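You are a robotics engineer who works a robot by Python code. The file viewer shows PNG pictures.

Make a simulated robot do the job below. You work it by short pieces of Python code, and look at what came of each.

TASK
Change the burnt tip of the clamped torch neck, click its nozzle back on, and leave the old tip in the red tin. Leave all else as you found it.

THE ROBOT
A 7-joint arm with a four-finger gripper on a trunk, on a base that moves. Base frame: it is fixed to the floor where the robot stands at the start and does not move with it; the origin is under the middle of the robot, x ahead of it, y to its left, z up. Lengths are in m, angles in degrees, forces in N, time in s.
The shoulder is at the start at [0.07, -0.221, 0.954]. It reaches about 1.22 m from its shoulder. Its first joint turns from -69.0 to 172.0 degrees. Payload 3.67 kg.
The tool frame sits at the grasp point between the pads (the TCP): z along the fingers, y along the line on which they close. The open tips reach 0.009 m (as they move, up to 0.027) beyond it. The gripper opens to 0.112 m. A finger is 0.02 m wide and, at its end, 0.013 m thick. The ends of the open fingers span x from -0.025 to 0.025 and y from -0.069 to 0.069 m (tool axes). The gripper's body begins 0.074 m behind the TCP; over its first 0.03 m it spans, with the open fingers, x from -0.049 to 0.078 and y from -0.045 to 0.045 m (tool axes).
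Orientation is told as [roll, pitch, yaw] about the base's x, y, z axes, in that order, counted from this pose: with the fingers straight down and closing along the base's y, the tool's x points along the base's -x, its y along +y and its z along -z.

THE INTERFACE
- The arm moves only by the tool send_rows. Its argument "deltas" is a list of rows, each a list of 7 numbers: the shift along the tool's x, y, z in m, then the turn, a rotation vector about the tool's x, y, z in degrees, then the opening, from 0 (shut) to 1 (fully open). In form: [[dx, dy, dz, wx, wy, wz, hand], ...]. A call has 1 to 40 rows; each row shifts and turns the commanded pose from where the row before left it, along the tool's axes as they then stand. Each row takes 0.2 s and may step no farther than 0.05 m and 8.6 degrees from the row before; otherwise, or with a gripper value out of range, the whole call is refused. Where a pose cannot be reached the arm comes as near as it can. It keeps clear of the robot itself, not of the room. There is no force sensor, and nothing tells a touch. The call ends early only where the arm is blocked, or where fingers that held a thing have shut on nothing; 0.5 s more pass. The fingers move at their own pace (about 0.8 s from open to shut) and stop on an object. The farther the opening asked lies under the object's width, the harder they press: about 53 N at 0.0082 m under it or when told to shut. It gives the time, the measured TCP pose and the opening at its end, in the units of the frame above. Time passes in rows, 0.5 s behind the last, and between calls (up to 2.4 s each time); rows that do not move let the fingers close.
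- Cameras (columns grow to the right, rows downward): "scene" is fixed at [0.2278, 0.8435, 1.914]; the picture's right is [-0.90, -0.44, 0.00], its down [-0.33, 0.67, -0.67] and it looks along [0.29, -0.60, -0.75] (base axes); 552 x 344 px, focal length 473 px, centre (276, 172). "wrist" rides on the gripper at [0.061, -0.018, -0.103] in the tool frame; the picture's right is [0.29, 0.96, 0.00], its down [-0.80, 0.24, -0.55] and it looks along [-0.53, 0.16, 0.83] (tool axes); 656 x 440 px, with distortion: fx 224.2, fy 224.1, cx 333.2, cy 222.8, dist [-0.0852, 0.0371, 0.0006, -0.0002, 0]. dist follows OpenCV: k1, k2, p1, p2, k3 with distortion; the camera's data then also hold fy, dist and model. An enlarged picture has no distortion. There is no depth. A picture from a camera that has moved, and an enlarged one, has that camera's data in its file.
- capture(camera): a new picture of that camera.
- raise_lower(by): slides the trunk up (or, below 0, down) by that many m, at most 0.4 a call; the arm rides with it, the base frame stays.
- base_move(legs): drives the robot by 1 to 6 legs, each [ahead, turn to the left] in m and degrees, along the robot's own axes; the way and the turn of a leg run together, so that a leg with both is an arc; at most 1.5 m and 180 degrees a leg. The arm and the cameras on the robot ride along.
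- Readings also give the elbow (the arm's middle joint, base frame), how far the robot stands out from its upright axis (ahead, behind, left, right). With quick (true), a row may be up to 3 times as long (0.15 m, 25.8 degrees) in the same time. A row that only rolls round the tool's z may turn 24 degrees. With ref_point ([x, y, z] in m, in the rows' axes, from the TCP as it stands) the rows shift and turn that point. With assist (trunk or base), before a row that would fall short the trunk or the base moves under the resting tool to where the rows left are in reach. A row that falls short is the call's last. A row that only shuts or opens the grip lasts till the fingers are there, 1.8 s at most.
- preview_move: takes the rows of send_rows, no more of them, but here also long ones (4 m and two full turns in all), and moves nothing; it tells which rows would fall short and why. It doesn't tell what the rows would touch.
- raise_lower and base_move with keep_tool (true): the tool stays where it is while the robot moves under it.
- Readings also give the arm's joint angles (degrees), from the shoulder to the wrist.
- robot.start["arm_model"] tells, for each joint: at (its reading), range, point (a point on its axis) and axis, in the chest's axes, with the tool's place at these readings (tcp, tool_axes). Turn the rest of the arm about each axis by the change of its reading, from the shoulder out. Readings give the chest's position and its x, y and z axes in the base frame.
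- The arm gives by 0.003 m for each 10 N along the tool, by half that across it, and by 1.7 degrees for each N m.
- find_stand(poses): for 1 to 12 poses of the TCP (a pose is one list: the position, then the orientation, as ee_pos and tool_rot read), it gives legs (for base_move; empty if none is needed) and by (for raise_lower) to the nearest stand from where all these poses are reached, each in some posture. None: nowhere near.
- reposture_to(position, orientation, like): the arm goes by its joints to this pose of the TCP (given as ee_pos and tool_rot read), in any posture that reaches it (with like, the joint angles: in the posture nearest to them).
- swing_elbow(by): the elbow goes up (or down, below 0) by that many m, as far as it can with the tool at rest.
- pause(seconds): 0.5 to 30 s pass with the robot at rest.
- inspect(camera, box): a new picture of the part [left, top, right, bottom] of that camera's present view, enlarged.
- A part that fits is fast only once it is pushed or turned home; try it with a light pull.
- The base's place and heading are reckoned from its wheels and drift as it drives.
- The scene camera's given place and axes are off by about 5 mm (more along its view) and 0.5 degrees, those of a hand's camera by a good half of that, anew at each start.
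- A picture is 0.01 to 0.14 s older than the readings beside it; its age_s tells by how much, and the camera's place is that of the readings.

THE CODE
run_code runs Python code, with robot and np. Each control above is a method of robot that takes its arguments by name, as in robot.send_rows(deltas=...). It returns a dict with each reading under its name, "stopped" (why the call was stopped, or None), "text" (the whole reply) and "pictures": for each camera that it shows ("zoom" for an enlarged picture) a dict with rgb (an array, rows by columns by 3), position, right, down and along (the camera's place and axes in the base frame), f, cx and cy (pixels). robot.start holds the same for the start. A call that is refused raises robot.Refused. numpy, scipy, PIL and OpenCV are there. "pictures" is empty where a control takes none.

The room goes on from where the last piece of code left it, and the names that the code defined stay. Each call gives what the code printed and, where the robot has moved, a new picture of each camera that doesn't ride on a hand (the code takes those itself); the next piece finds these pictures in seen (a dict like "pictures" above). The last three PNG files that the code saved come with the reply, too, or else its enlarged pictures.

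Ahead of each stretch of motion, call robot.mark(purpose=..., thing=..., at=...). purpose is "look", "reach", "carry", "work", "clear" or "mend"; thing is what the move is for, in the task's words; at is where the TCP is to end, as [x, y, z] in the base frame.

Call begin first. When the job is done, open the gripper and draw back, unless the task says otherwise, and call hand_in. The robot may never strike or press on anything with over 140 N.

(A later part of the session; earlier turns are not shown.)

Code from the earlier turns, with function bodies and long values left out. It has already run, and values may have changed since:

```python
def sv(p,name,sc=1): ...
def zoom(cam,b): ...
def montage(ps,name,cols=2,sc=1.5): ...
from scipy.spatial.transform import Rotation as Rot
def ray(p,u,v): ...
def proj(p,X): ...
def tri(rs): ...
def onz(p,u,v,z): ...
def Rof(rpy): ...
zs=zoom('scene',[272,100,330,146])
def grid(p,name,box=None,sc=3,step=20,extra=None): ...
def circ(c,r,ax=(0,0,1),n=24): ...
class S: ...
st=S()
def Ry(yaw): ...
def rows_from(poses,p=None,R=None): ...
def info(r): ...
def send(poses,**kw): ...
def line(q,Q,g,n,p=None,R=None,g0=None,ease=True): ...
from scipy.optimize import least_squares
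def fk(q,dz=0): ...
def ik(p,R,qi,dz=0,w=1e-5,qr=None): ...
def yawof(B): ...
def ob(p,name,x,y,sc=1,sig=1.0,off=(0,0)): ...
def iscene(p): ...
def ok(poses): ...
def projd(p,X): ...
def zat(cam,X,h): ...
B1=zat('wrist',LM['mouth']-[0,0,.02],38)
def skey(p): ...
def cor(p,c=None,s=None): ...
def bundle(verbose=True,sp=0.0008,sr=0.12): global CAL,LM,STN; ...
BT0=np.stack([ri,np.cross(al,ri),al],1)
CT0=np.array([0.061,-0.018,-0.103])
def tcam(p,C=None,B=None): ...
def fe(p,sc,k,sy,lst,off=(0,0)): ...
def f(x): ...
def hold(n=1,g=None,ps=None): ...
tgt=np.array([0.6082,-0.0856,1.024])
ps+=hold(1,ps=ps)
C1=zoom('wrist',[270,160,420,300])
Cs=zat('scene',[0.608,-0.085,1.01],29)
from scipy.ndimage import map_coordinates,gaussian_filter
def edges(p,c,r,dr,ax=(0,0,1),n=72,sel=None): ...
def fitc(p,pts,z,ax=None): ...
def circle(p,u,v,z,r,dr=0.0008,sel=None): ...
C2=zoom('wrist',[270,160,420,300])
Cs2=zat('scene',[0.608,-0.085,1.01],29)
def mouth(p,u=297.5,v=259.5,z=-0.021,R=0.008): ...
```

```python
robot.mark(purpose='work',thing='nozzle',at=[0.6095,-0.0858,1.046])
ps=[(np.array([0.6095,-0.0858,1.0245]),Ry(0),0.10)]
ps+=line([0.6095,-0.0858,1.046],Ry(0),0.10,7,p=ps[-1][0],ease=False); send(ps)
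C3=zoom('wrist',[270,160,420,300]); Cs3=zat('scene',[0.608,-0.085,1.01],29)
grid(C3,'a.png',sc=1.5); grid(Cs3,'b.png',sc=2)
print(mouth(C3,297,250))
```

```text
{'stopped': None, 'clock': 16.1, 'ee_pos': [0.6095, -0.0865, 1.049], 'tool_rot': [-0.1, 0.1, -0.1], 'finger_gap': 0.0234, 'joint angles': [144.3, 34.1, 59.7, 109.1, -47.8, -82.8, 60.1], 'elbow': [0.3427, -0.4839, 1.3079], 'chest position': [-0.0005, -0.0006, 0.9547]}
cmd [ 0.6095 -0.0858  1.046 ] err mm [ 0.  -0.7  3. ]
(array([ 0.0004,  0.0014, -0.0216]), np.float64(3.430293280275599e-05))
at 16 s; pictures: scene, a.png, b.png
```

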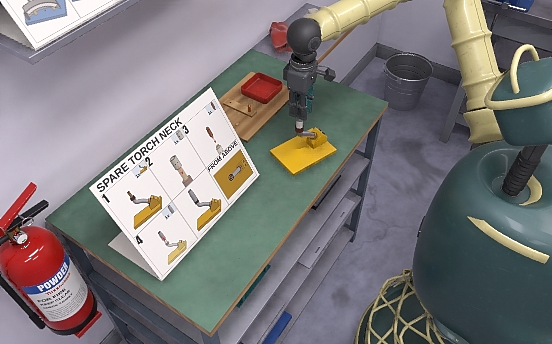

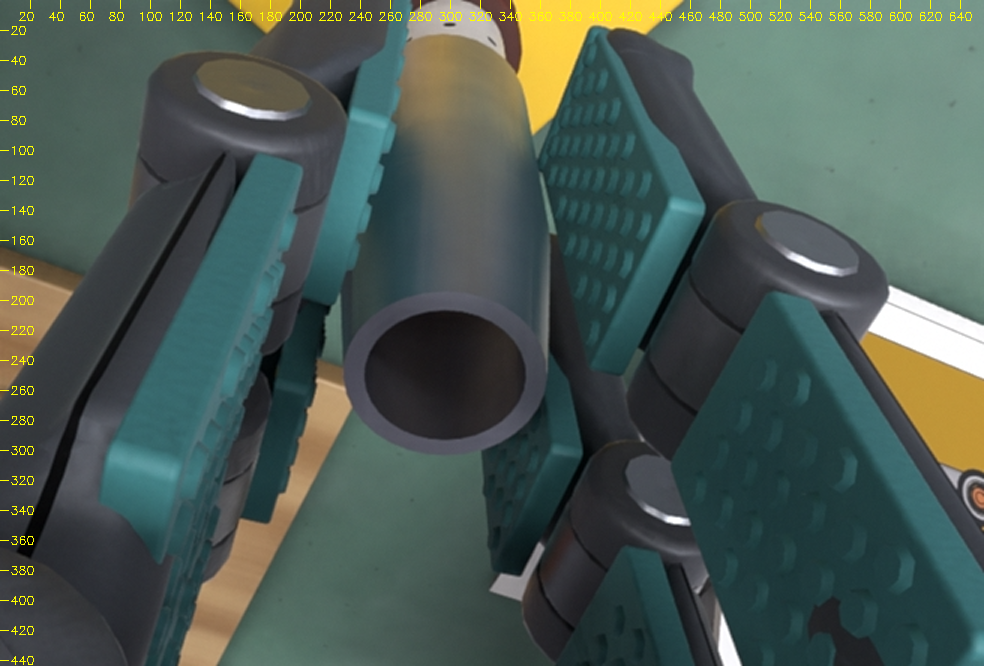

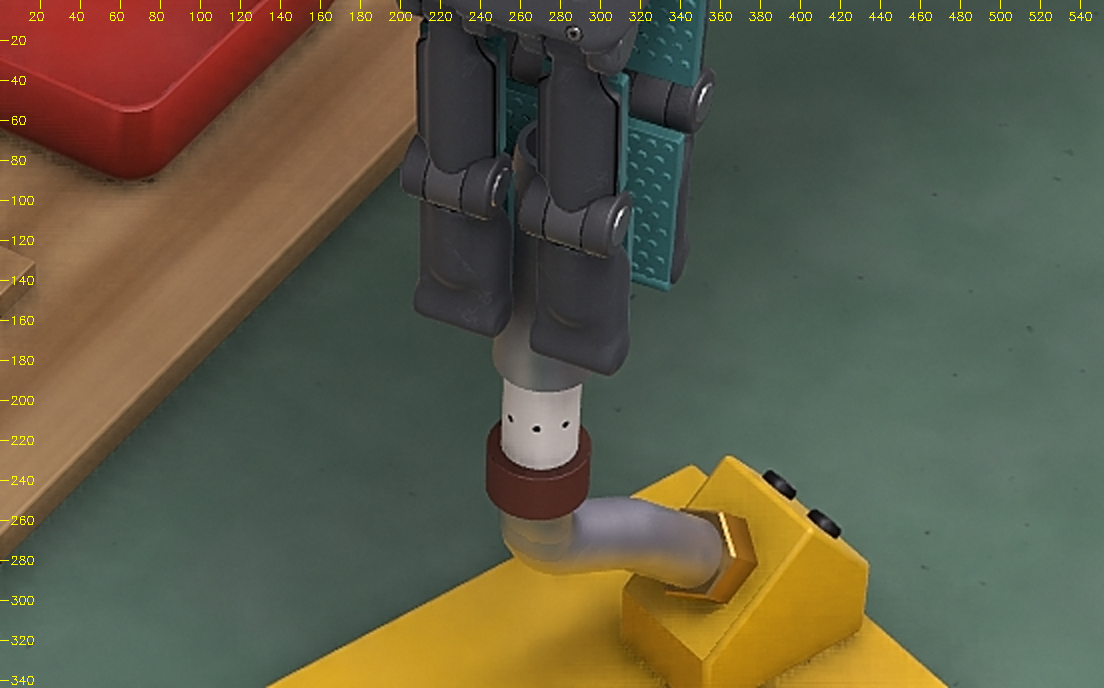

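```python
zt2=zoom('scene',[265,95,345,180]); zs2=zoom('scene',[272,100,330,146])
d=np.clip(128+2*(zt2['rgb'].astype(int)-z_torch['rgb']),0,255).astype(np.uint8)
d2=np.clip(128+2*(zs2['rgb'].astype(int)-zs['rgb']),0,255).astype(np.uint8)
montage([zt2,d,zs2,d2],'a.png')
C4=zoom('wrist',[275,120,385,194]); grid(C4,'b.png',sc=2);
```

```text
at 16 s; pictures: a.png, b.png
```

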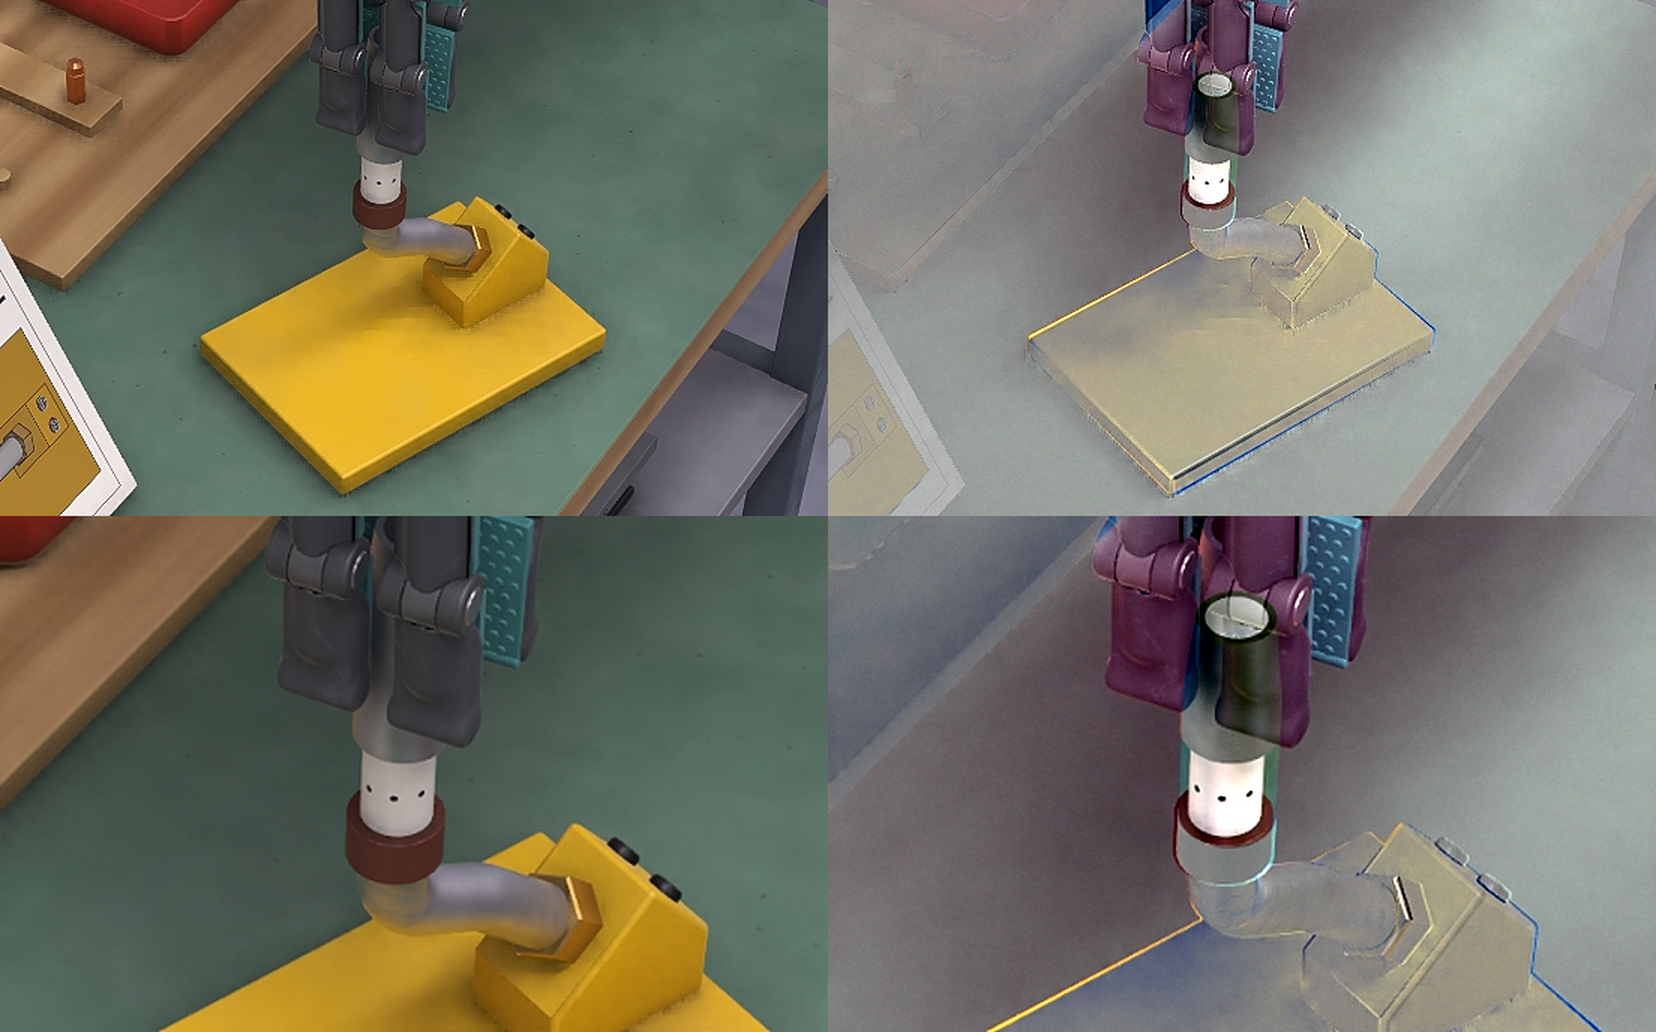

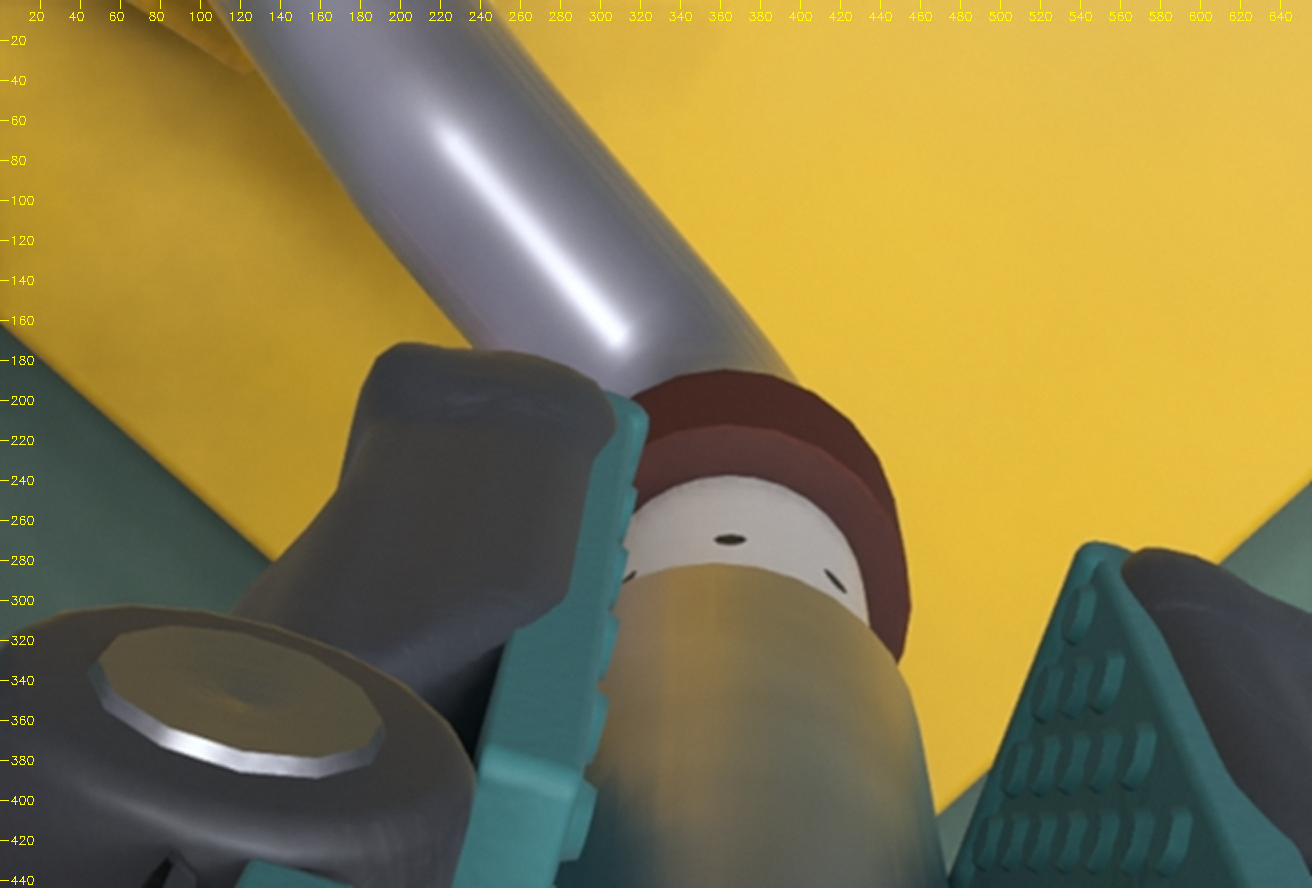

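```python
def path(wps,yaw=None,g=None,vmax=0.035,rad=0.03,gs=(0,1),ys=(0,1),n=None):
    W=[st.p.copy()]+[np.array(w,float) for w in wps]; pts=[W[0]]
    for i in range(1,len(W)-1):
        a,b,c=W[i-1:i+2]; ra=min(rad,np.linalg.norm(b-a)*.5); rc=min(rad,np.linalg.norm(c-b)*.5)
        p0=b+(a-b)/np.linalg.norm(a-b)*ra; p2=b+(c-b)/np.linalg.norm(c-b)*rc
        pts+=[(1-t)**2*p0+2*t*(1-t)*b+t*t*p2 for t in np.linspace(0,1,12)]
    pts.append(W[-1]); pts=np.array(pts); s=np.r_[0,np.cumsum(np.linalg.norm(np.diff(pts,axis=0),axis=1))]
    Q=st.R if yaw is None else (Ry(yaw) if np.isscalar(yaw) else yaw); w=Rot.from_matrix(st.R.T@Q).as_rotvec(); g=st.g if g is None else g
    if n is None: n=int(np.ceil(max(s[-1]/vmax*1.4,np.degrees(np.linalg.norm(w))/8*1.4/(ys[1]-ys[0]),2)))
    out=[]
    for i in range(1,n+1):
        t=i/n; t=0.2*t+0.8*(3*t*t-2*t**3); p=np.array([np.interp(t*s[-1],s,pts[:,k]) for k in range(3)])
        out.append((p,st.R@Rot.from_rotvec(w*np.clip((t-ys[0])/(ys[1]-ys[0]),0,1)).as_matrix(),st.g+(g-st.g)*np.clip((t-gs[0])/(gs[1]-gs[0]),0,1)))
    return out
ps=path([[0.6095,-0.0858,1.128],[0.70,-0.11,1.122],[0.919,-0.125,1.03],[0.919,-0.125,0.985]],rad=0.03); ps+=hold(1,ps=ps)
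for p in ps: print(p[0])
ok(ps)
robot.mark(purpose='carry',thing='nozzle',at=[0.919,-0.125,0.912])
send(ps)
D1=zoom('wrist',[275,120,385,194]); grid(D1,'a.png',sc=2); w=robot.capture(camera='wrist')['pictures']['wrist']; grid(w,'w.png',sc=1.5)
zs3=zoom('scene',[272,100,330,146]); grid(zs3,'b.png',sc=3);
```

```text
[ 0.6095 -0.0858  1.054 ]
[ 0.6095 -0.0858  1.0679]
[ 0.6095 -0.0858  1.0868]
[ 0.611  -0.0862  1.1099]
[ 0.6298 -0.0912  1.1258]
[ 0.6585 -0.0989  1.1247]
[ 0.6894 -0.1066  1.1217]
[ 0.7212 -0.1114  1.1129]
[ 0.7526 -0.1136  1.0999]
[ 0.784  -0.1158  1.0867]
[ 0.8148 -0.1179  1.0738]
[ 0.8442 -0.1199  1.0614]
[ 0.8715 -0.1217  1.0499]
[ 0.8962 -0.1234  1.0394]
[ 0.9139 -0.1247  1.0248]
[ 0.919  -0.125   1.0069]
[ 0.919 -0.125  0.993]
[ 0.919 -0.125  0.985]
[ 0.919 -0.125  0.985]
{'stopped': None, 'clock': 20.2, 'ee_pos': [0.9202, -0.125, 0.9864], 'tool_rot': [-0.1, 0.0, 0.0], 'finger_gap': 0.0234, 'joint angles': [122.6, 19.4, 56.9, 63.0, -53.7, -87.4, 33.6], 'elbow': [0.5035, -0.3656, 1.2081], 'chest position': [-0.0006, -0.0006, 0.955]}
cmd [ 0.919 -0.125  0.985] err mm [1.2 0.  1.4]
at 20 s; pictures: scene, a.png, w.png, b.png
```

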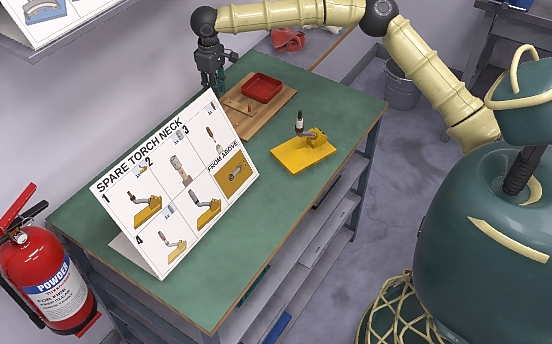

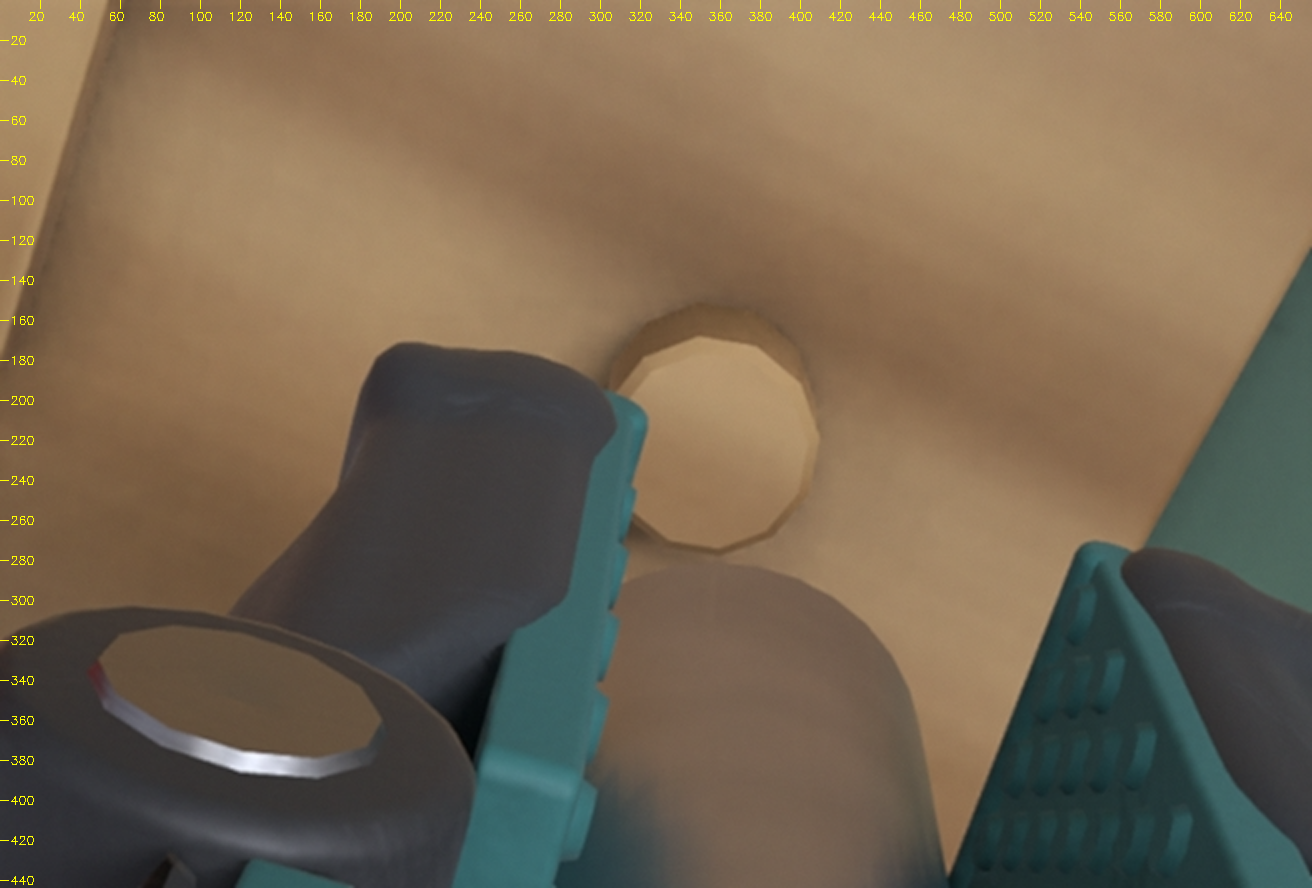

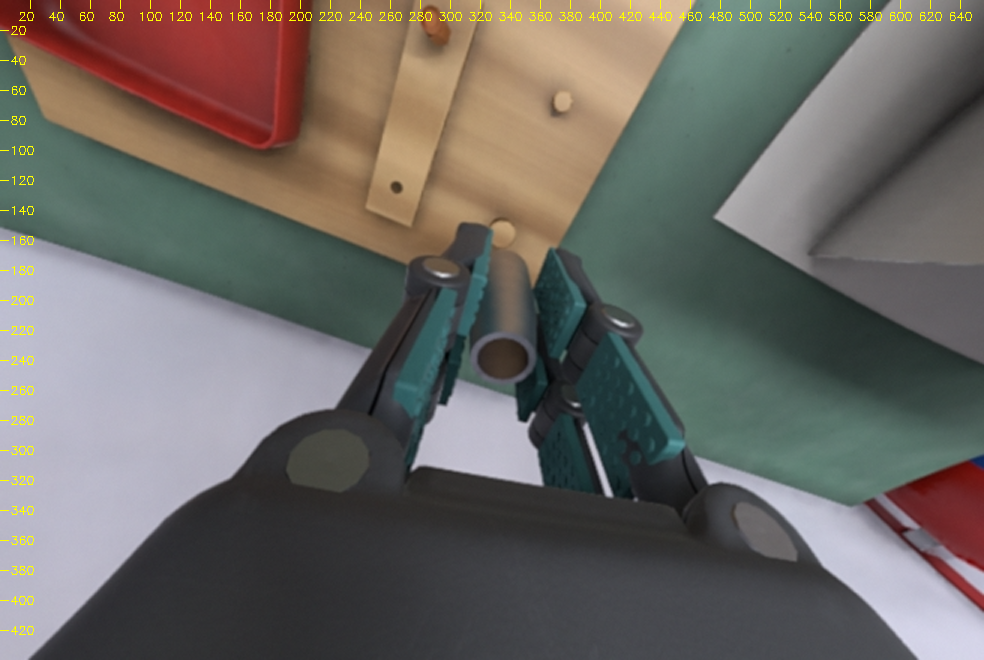

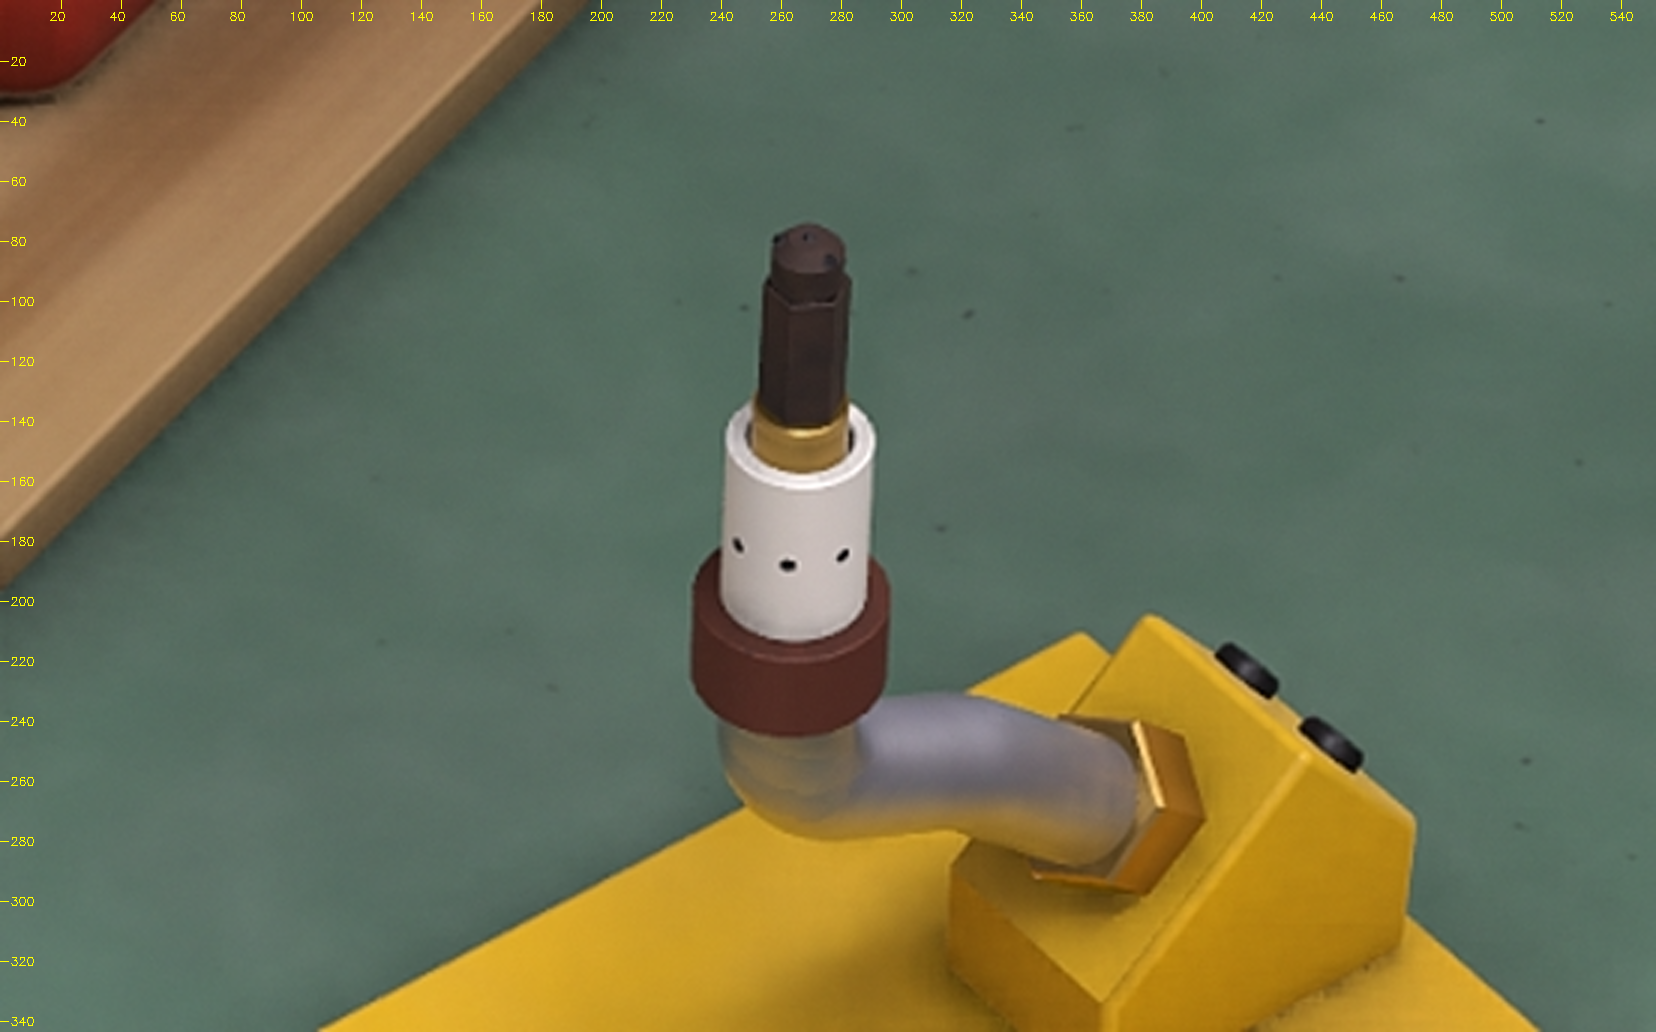

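```python
D2=zoom('wrist',[230,90,330,160]); D3=zoom('wrist',[250,0,400,90]); D4=zoom('wrist',[270,160,420,300])
grid(D2,'a.png',sc=2); grid(D3,'b.png',sc=2)
print('mouth',mouth(D4,297,250))
T=lambda p: tcam(p,CT0,BT0)
def fitfixed(p,pts,z,r):
    X=np.array([onz(p,u,v,z) for u,v in pts])[:,:2]; c0,_,_=fitc(p,pts,z)
    s=least_squares(lambda x:np.linalg.norm(X-x[:2],axis=1)-r,c0[:2],loss='cauchy',f_scale=0.0001,x_scale=1e-3); return np.r_[s.x,z],np.median(np.abs(s.fun))
pts=np.array([(640,576),(680,566),(720,563),(770,567),(830,590),(875,628),(905,676)])/2
for z in (0.044,0.046): print('foot',fitc(T(D1),pts,z),fitfixed(T(D1),pts,z,0.0124))
pts=np.array([(643,357),(699,336),(758,345),(802,383),(820,438),(808,496),(772,537),(718,554),(665,543)])/2
for z in (0.106,0.108,0.110): print('peg',fitc(T(D1),pts,z))
print(proj(T(D1),fitc(T(D1),pts,z)[0]))
```

```text
mouth (array([ 0.0005,  0.0014, -0.0216]), np.float64(3.788356048346417e-05))
foot (array([0.0003, 0.0022, 0.044 ]), np.float64(0.012139025281298817), np.float64(3.602086920205007e-05)) (array([0.    , 0.0021, 0.044 ]), np.float64(4.721038895540153e-05))
foot (array([-0.0005,  0.0024,  0.046 ]), np.float64(0.012302501221183463), np.float64(3.632175487109507e-05)) (array([-0.0006,  0.0024,  0.046 ]), np.float64(4.7119465073092864e-05))
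peg (array([0.    , 0.0021, 0.106 ]), np.float64(0.00884910330256361), np.float64(4.266371884916603e-05))
peg (array([-0.0006,  0.0023,  0.108 ]), np.float64(0.008933825995585936), np.float64(4.30474846047843e-05))
peg (array([-0.0012,  0.0025,  0.11  ]), np.float64(0.009018554546743739), np.float64(4.3433606609619146e-05))
[355.3929 223.5345]
at 20 s; pictures: a.png, b.png
```

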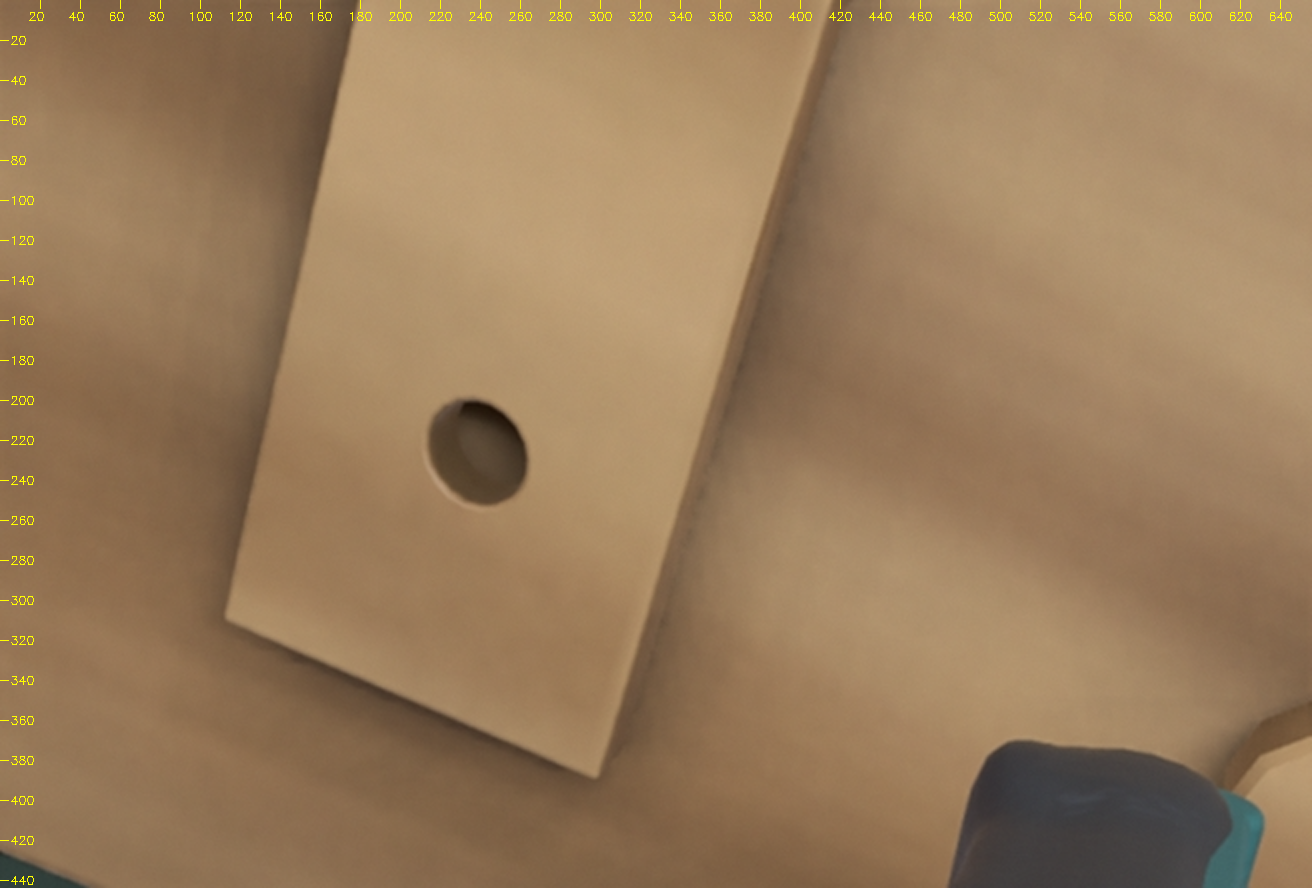

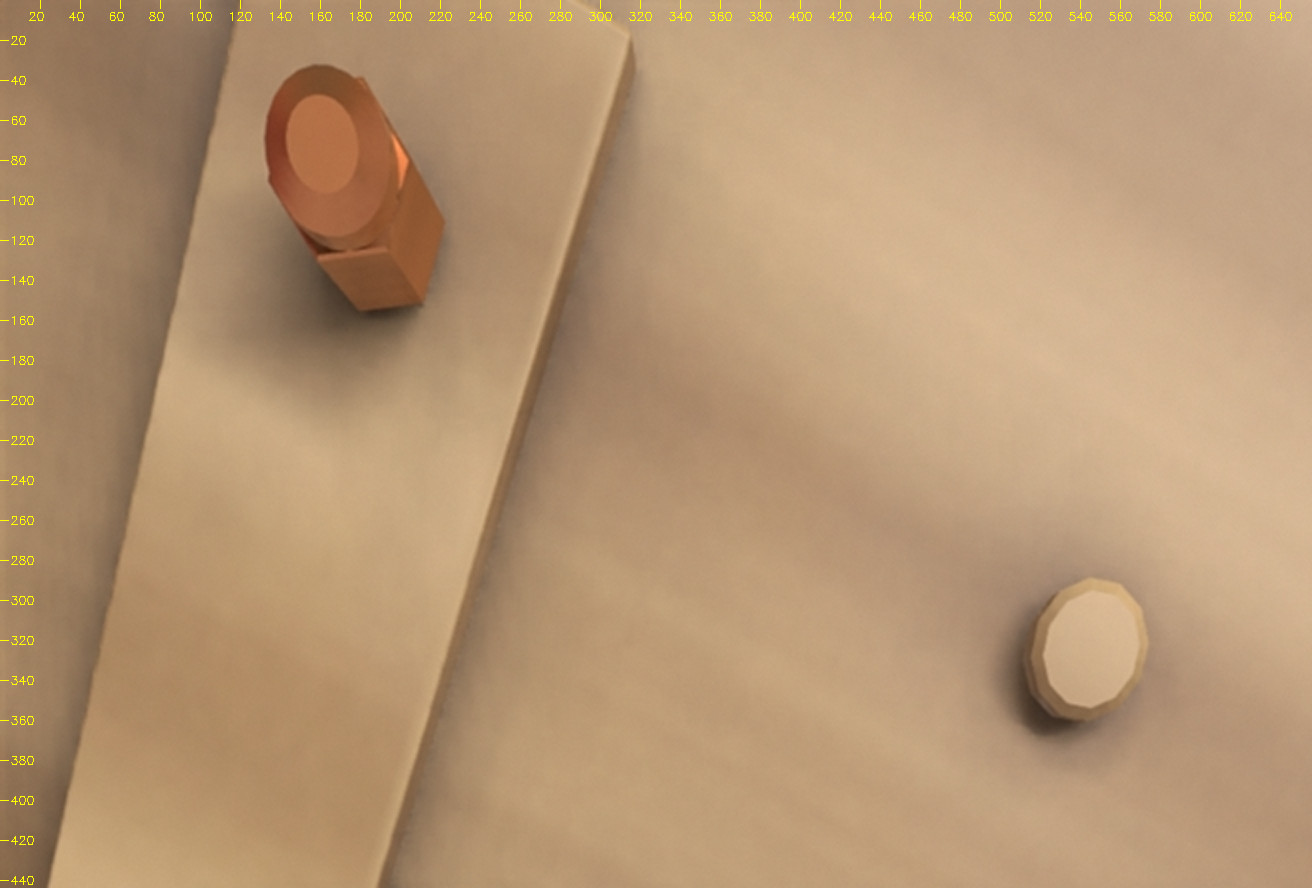

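```python
ob(D1,'bigpeg',355.4,223.5); ob(D2,'hole',477,453,2); ob(D2,'k4',225,620,2); ob(D2,'k3',599,779,2); ob(D3,'tiptop',322,143,2); ob(D3,'peg',1091,649,2); ob(D3,'k2',631,35,2)
bundle()
a=onz(cor(D3),362/2,311/2,0.8745); b=onz(cor(D3),423/2,303/2,0.8745); c=onz(cor(D3),445/2,221/2,0.8745); print(a,b,c,np.linalg.norm(b-a),np.degrees(np.arctan2(*(b-a)[1::-1])),np.degrees(np.arctan2(*(c-b)[1::-1])))
# heights on the torch from the scene camera
ax=np.array([LM['mouth'][0],LM['mouth'][1]])
def hz(p,u,v,r,ax):
    o,d=ray(cor(p),u,v); h=np.linalg.norm(d[:2]); t=(((ax-o[:2])@d[:2]/h)-r)/h; return o[2]+t*d[2]
print('nozzle foot',hz(zs,803/3,663/3,0.0124,ax),'ring bottom',hz(zs,795/3,739/3,0.0128,ax))
ax2=ax+[0.0008,0]
print('tip top',hz(zs3,806/3,238/3,0,ax2),'hex top',hz(zs3,810/3,305/3,0.005,ax2),'hex bot',hz(zs3,805/3,427/3,0.005,ax2),'sleeve top',hz(zs3,802/3,488/3,0.0095,ax2),'sleeve bot',hz(zs3,796/3,640/3,0.0095,ax2))
```

```text
cal mm [ 0.524   0.1792 -3.0949 -0.1203  0.0859  0.5697] deg [-0.3132 -0.3848 -0.035   0.0913  0.0296  0.0049] rms 0.43418810040291844
[ 0.3663 -0.6148  1.133 ] [ 0.3282 -0.2081 -0.1895] [ 0.0188  0.0228 -0.0464]
[ 0.5288 -0.2887  1.2518] [-0.6606  1.0256  0.2794] [-0.031   0.0705  0.0238]
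[ 0.549  -0.1002  1.1911] [ 0.5763 -0.9196  0.3458] [ 0.0273 -0.0494  0.0304]
[ 0.8593 -0.1428  1.0876] [-0.2632  0.1158 -0.4129] [ 0.0059 -0.0371 -0.0067]
b1 [ 0.7789 -0.0645  0.8641] [2.6 2.2 3.2]
b4 [ 0.9747 -0.0912  0.8654] [3.1 2.3 3.6]
bigpeg [ 0.9213 -0.1235  0.8759] [2.7 2.3 3.4]
bolt1 [ 0.5609 -0.1604  0.9071] [2.6 2.2 3.2]
bolt2 [ 0.577  -0.1685  0.907 ] [2.6 2.2 3.2]
c1 [0.5868 0.0009 0.8673] [2.6 2.2 3.2]
c2 [ 0.6923 -0.0531  0.8683] [2.6 2.2 3.2]
c3 [ 0.5097 -0.1492  0.8671] [2.6 2.2 3.2]
c4 [ 0.6159 -0.2042  0.8666] [2.6 2.2 3.4]
hole [ 0.9123 -0.1929  0.873 ] [2.7 2.3 3.4]
k1 [ 0.8117 -0.1941  0.8723] [2.7 2.2 3.4]
k2 [ 0.8154 -0.165   0.8729] [2.7 2.2 3.3]
k3 [ 0.9338 -0.1807  0.8729] [2.8 2.3 3.4]
k4 [ 0.9299 -0.2101  0.873 ] [2.8 2.3 3.4]
mouth [ 0.6098 -0.0838  1.0443] [2.4 2.1 3.1]
peg [ 0.8422 -0.1129  0.8708] [2.7 2.2 3.3]
tiptop [ 0.8328 -0.1824  0.8997] [2.7 2.2 3.3]
[ 0.8387 -0.1826  0.8745] [ 0.8366 -0.1777  0.8745] [ 0.831  -0.1769  0.8745] 0.005314845306257719 112.29088926879618 172.60487338281843
nozzle foot 0.977398515912595 ring bottom 0.9642821240545709
tip top 1.0379848671037681 hex top 1.0313734846753384 hex bot 1.0109450798584816 sleeve top 1.0046679555095817 sleeve bot 0.9783582868111588
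at 20 s; pictures: none, as the robot has not moved
```

```python
robot.mark(purpose='carry',thing='nozzle',at=[0.9198,-0.125,0.911])
ps=[(np.array([0.9198,-0.125,z]),Ry(0),0.10) for z in (0.978,0.962,0.944,0.931,0.923,0.917,0.913,0.911)]
send(ps)
E1=zoom('wrist',[275,120,385,194]); E4=zoom('wrist',[270,160,420,300]); E2=zoom('wrist',[180,0,420,200])
print(mouth(E4,297,250))
montage([grid(E1,None,sc=1.5),grid(E4,None,sc=1.5),grid(E2,None,sc=1.5)],'a.png',sc=1)
```

```text
{'stopped': None, 'clock': 22.1, 'ee_pos': [0.9205, -0.1256, 0.9109], 'tool_rot': [-0.1, 0.1, 0.0], 'finger_gap': 0.0234, 'joint angles': [119.7, 20.6, 55.1, 67.2, -55.3, -81.6, 35.4], 'elbow': [0.5111, -0.3753, 1.1828], 'chest position': [-0.0006, -0.0006, 0.955]}
cmd [ 0.9198 -0.125   0.911 ] err mm [ 0.7 -0.6 -0.1]
(array([ 0.0003,  0.0014, -0.0214]), np.float64(3.669772926269844e-05))
at 22 s; pictures: scene, a.png
```

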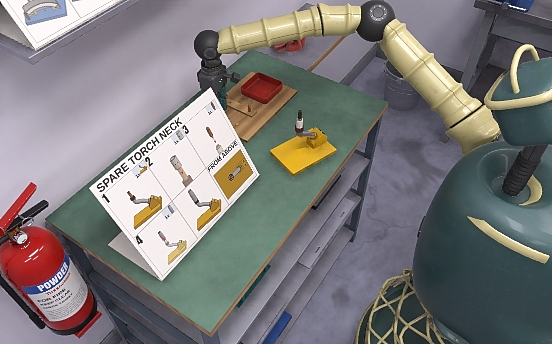

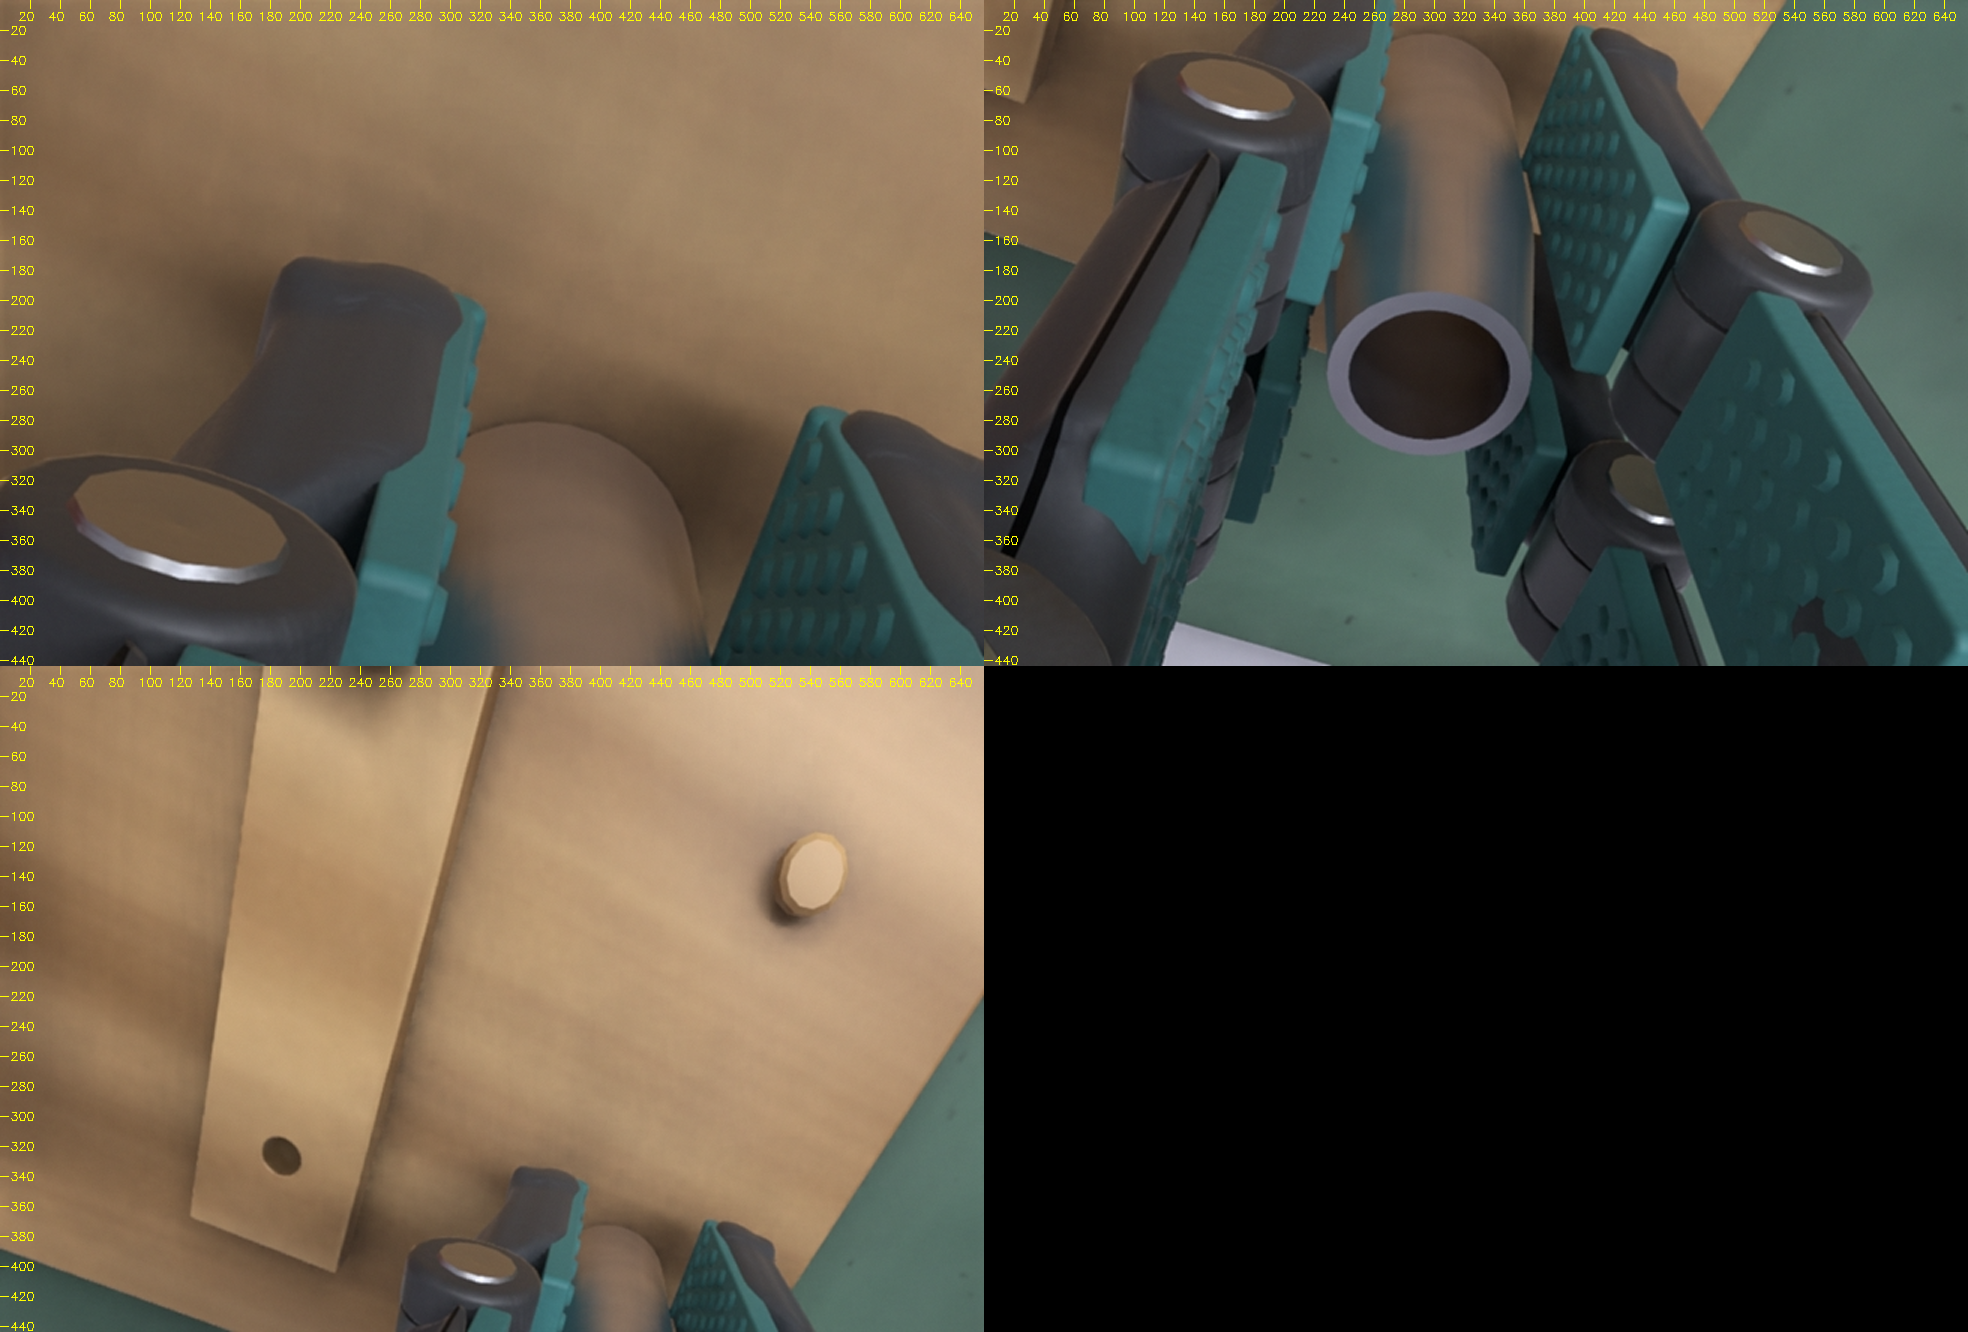

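```python
ob(E2,'hole',281.5,1156-666,1.5); ob(E2,'k4',190,1217-666,1.5); ob(E2,'k3',336,1273-666,1.5); ob(E2,'peg',814.5,874-666,1.5)
bundle(False); print({k:LM[k] for k in ('hole','tiptop','mouth','bigpeg')})
NOZ_PEG=st.p.copy()
def gam(p,g=0.5):
    q=dict(p); q['rgb']=(255*(p['rgb']/255.)**g).astype(np.uint8); return q
def hexa(c,yaw,R=0.005/np.cos(np.pi/6)):
    a=np.radians(yaw+np.arange(6)*60); return np.array(c)+R*np.stack([np.cos(a),np.sin(a),0*a],1)
z=zoom('scene',[290,106,312,120]); grid(gam(z),'a.png',sc=2.5); print(z['f']); zo=z
grid(gam(B1,0.4),'b.png',box=[250,230,400,350],sc=6);
```

```text
cal mm [ 0.6433  0.0407 -3.4781 -0.1079  0.0845  0.7547] deg [-0.3333 -0.3918 -0.058   0.1012  0.0557  0.0021] rms 0.42067859563207727
{'hole': array([ 0.9123, -0.1925,  0.8727]), 'tiptop': array([ 0.8329, -0.1821,  0.8994]), 'mouth': array([ 0.6098, -0.0836,  1.0442]), 'bigpeg': array([ 0.9213, -0.1231,  0.8756])}
7561.1
at 22 s; pictures: a.png, b.png
```

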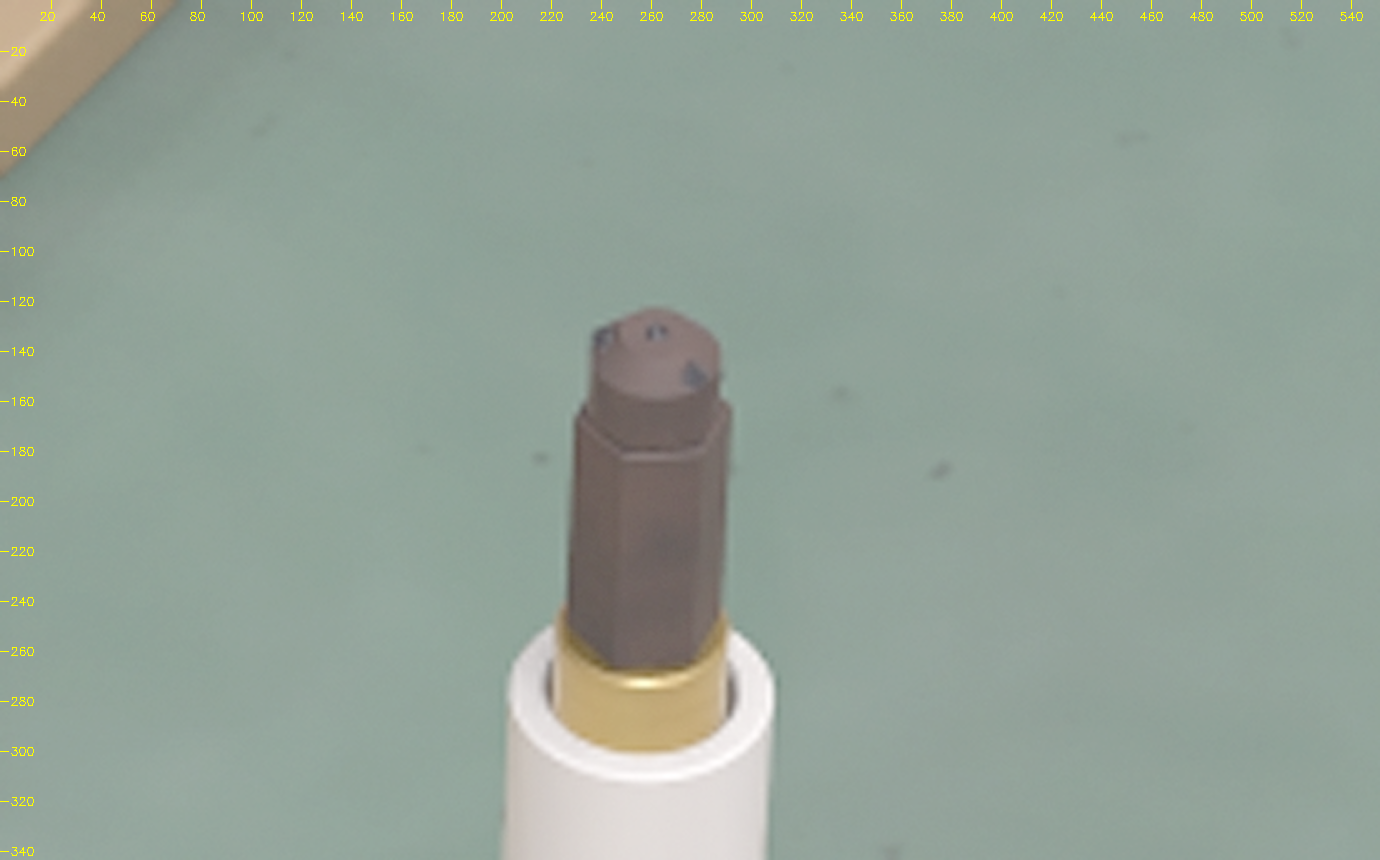

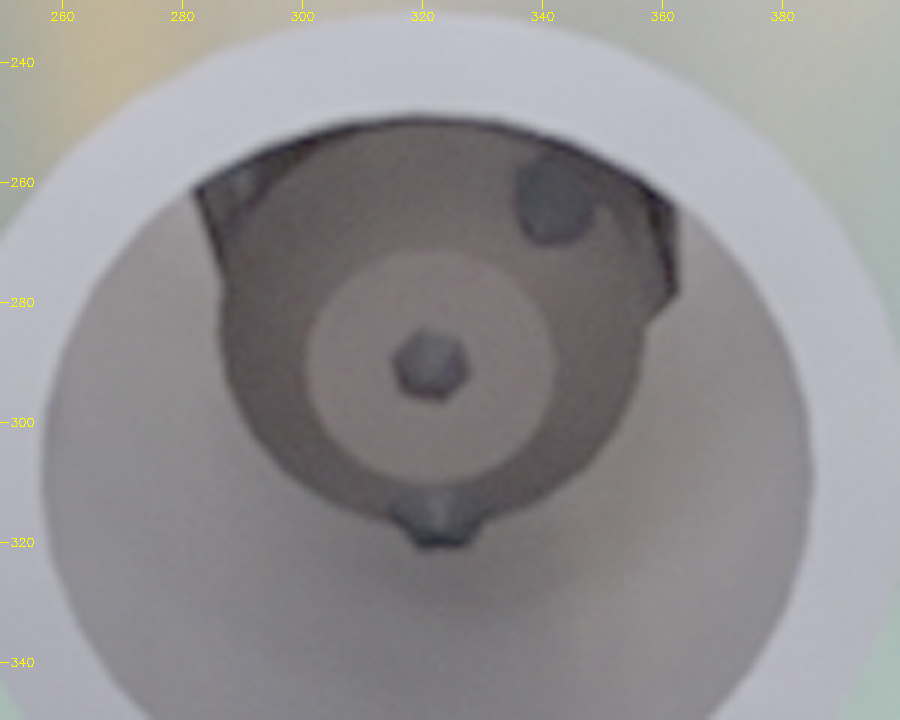

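```python
OFF=0.015
AXT=np.array([0.6098,-0.0856])
def tcp_for(ax,yaw,z,off=None):
    off=np.array([OFF,0,0]) if off is None else np.array(off); return np.r_[ax,z]-Ry(yaw)@off
robot.mark(purpose='clear',thing='nozzle',at=[0.9198,-0.125,0.911])
send(hold(1,0.32))
E5=zoom('wrist',[270,160,420,300]); print('free nozzle',mouth(E5,297,250))
t=tcp_for(AXT,-90.5,1.043)
ps=path([[0.9198,-0.125,0.995],[0.76,-0.14,1.085],[t[0],t[1],1.10],t],yaw=-90.5,g=0.25,rad=0.025,gs=(0.3,0.7),ys=(0.23,0.85),n=21); ps+=hold(1,ps=ps)
for p in ps: print(p[0],round(yawof(p[1]),1))
ok(ps)
robot.mark(purpose='reach',thing='burnt tip',at=t.tolist())
send(ps)
WB=[285,140,395,214]; SB=[278,100,326,130]
G1=zoom('wrist',WB); Gs=zoom('scene',SB); grid(gam(G1,.6),'a.png',sc=2.5); grid(gam(Gs,.7),'b.png',sc=2); print(st.r['text'])
```

```text
{'stopped': None, 'clock': 22.7, 'ee_pos': [0.9216, -0.1246, 0.9112], 'tool_rot': [-0.1, 0.1, 0.0], 'finger_gap': 0.0357, 'joint angles': [119.7, 20.6, 55.1, 67.2, -55.3, -81.6, 35.4], 'elbow': [0.5127, -0.378, 1.1859], 'chest position': [-0.0006, -0.0006, 0.955]}
cmd [ 0.9198 -0.125   0.911 ] err mm [1.8 0.4 0.2]
free nozzle (array([-0.001 ,  0.0016, -0.0197]), np.float64(3.623273364452076e-06))
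[ 0.9198 -0.125   0.9179] -0.0
[ 0.9198 -0.125   0.9293] -0.0
[ 0.9198 -0.125   0.9449] -0.0
[ 0.9198 -0.125   0.9641] -0.0
[ 0.9171 -0.1253  0.986 ] -0.0
[ 0.9016 -0.1267  1.005 ] -0.0
[ 0.8782 -0.1289  1.0185] -6.4
[ 0.8531 -0.1313  1.0325] -15.5
[ 0.8271 -0.1337  1.0472] -24.9
[ 0.8004 -0.1362  1.0623] -34.5
[ 0.7733 -0.1384  1.0771] -44.3
[ 0.7443 -0.1356  1.0863] -53.9
[ 0.7153 -0.1283  1.0895] -63.3
[ 0.6876 -0.121   1.0922] -72.4
[ 0.6615 -0.1142  1.0948] -80.9
[ 0.6375 -0.1079  1.0972] -88.7
[ 0.6167 -0.1024  1.094 ] -90.5
[ 0.6098 -0.1006  1.0769] -90.5
[ 0.6097 -0.1006  1.0613] -90.5
[ 0.6097 -0.1006  1.0499] -90.5
[ 0.6097 -0.1006  1.043 ] -90.5
[ 0.6097 -0.1006  1.043 ] -90.5
Traceback (most recent call last):
  File "code31", line 13, in <module>
    send(ps)
    ~~~~^^^^
  File "code7", line 12, in send
    r=robot.send_rows(deltas=rows_from(poses),**kw); st.p,st.R,st.g=np.array(poses[-1][0]),poses[-1][1],poses[-1][2]; st.r=r; st.log.append((st.p.copy(),st.R.copy(),{k:v for k,v in r.items() if k!='pictures'})); info(r); print('cmd',st.p,'err mm',(np.array(r['ee_pos'])-st.p)*1e3); return r
Refused: row 8 steps farther than a row can; nothing moved
at 23 s; pictures: scene, 094_zoom.png
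```

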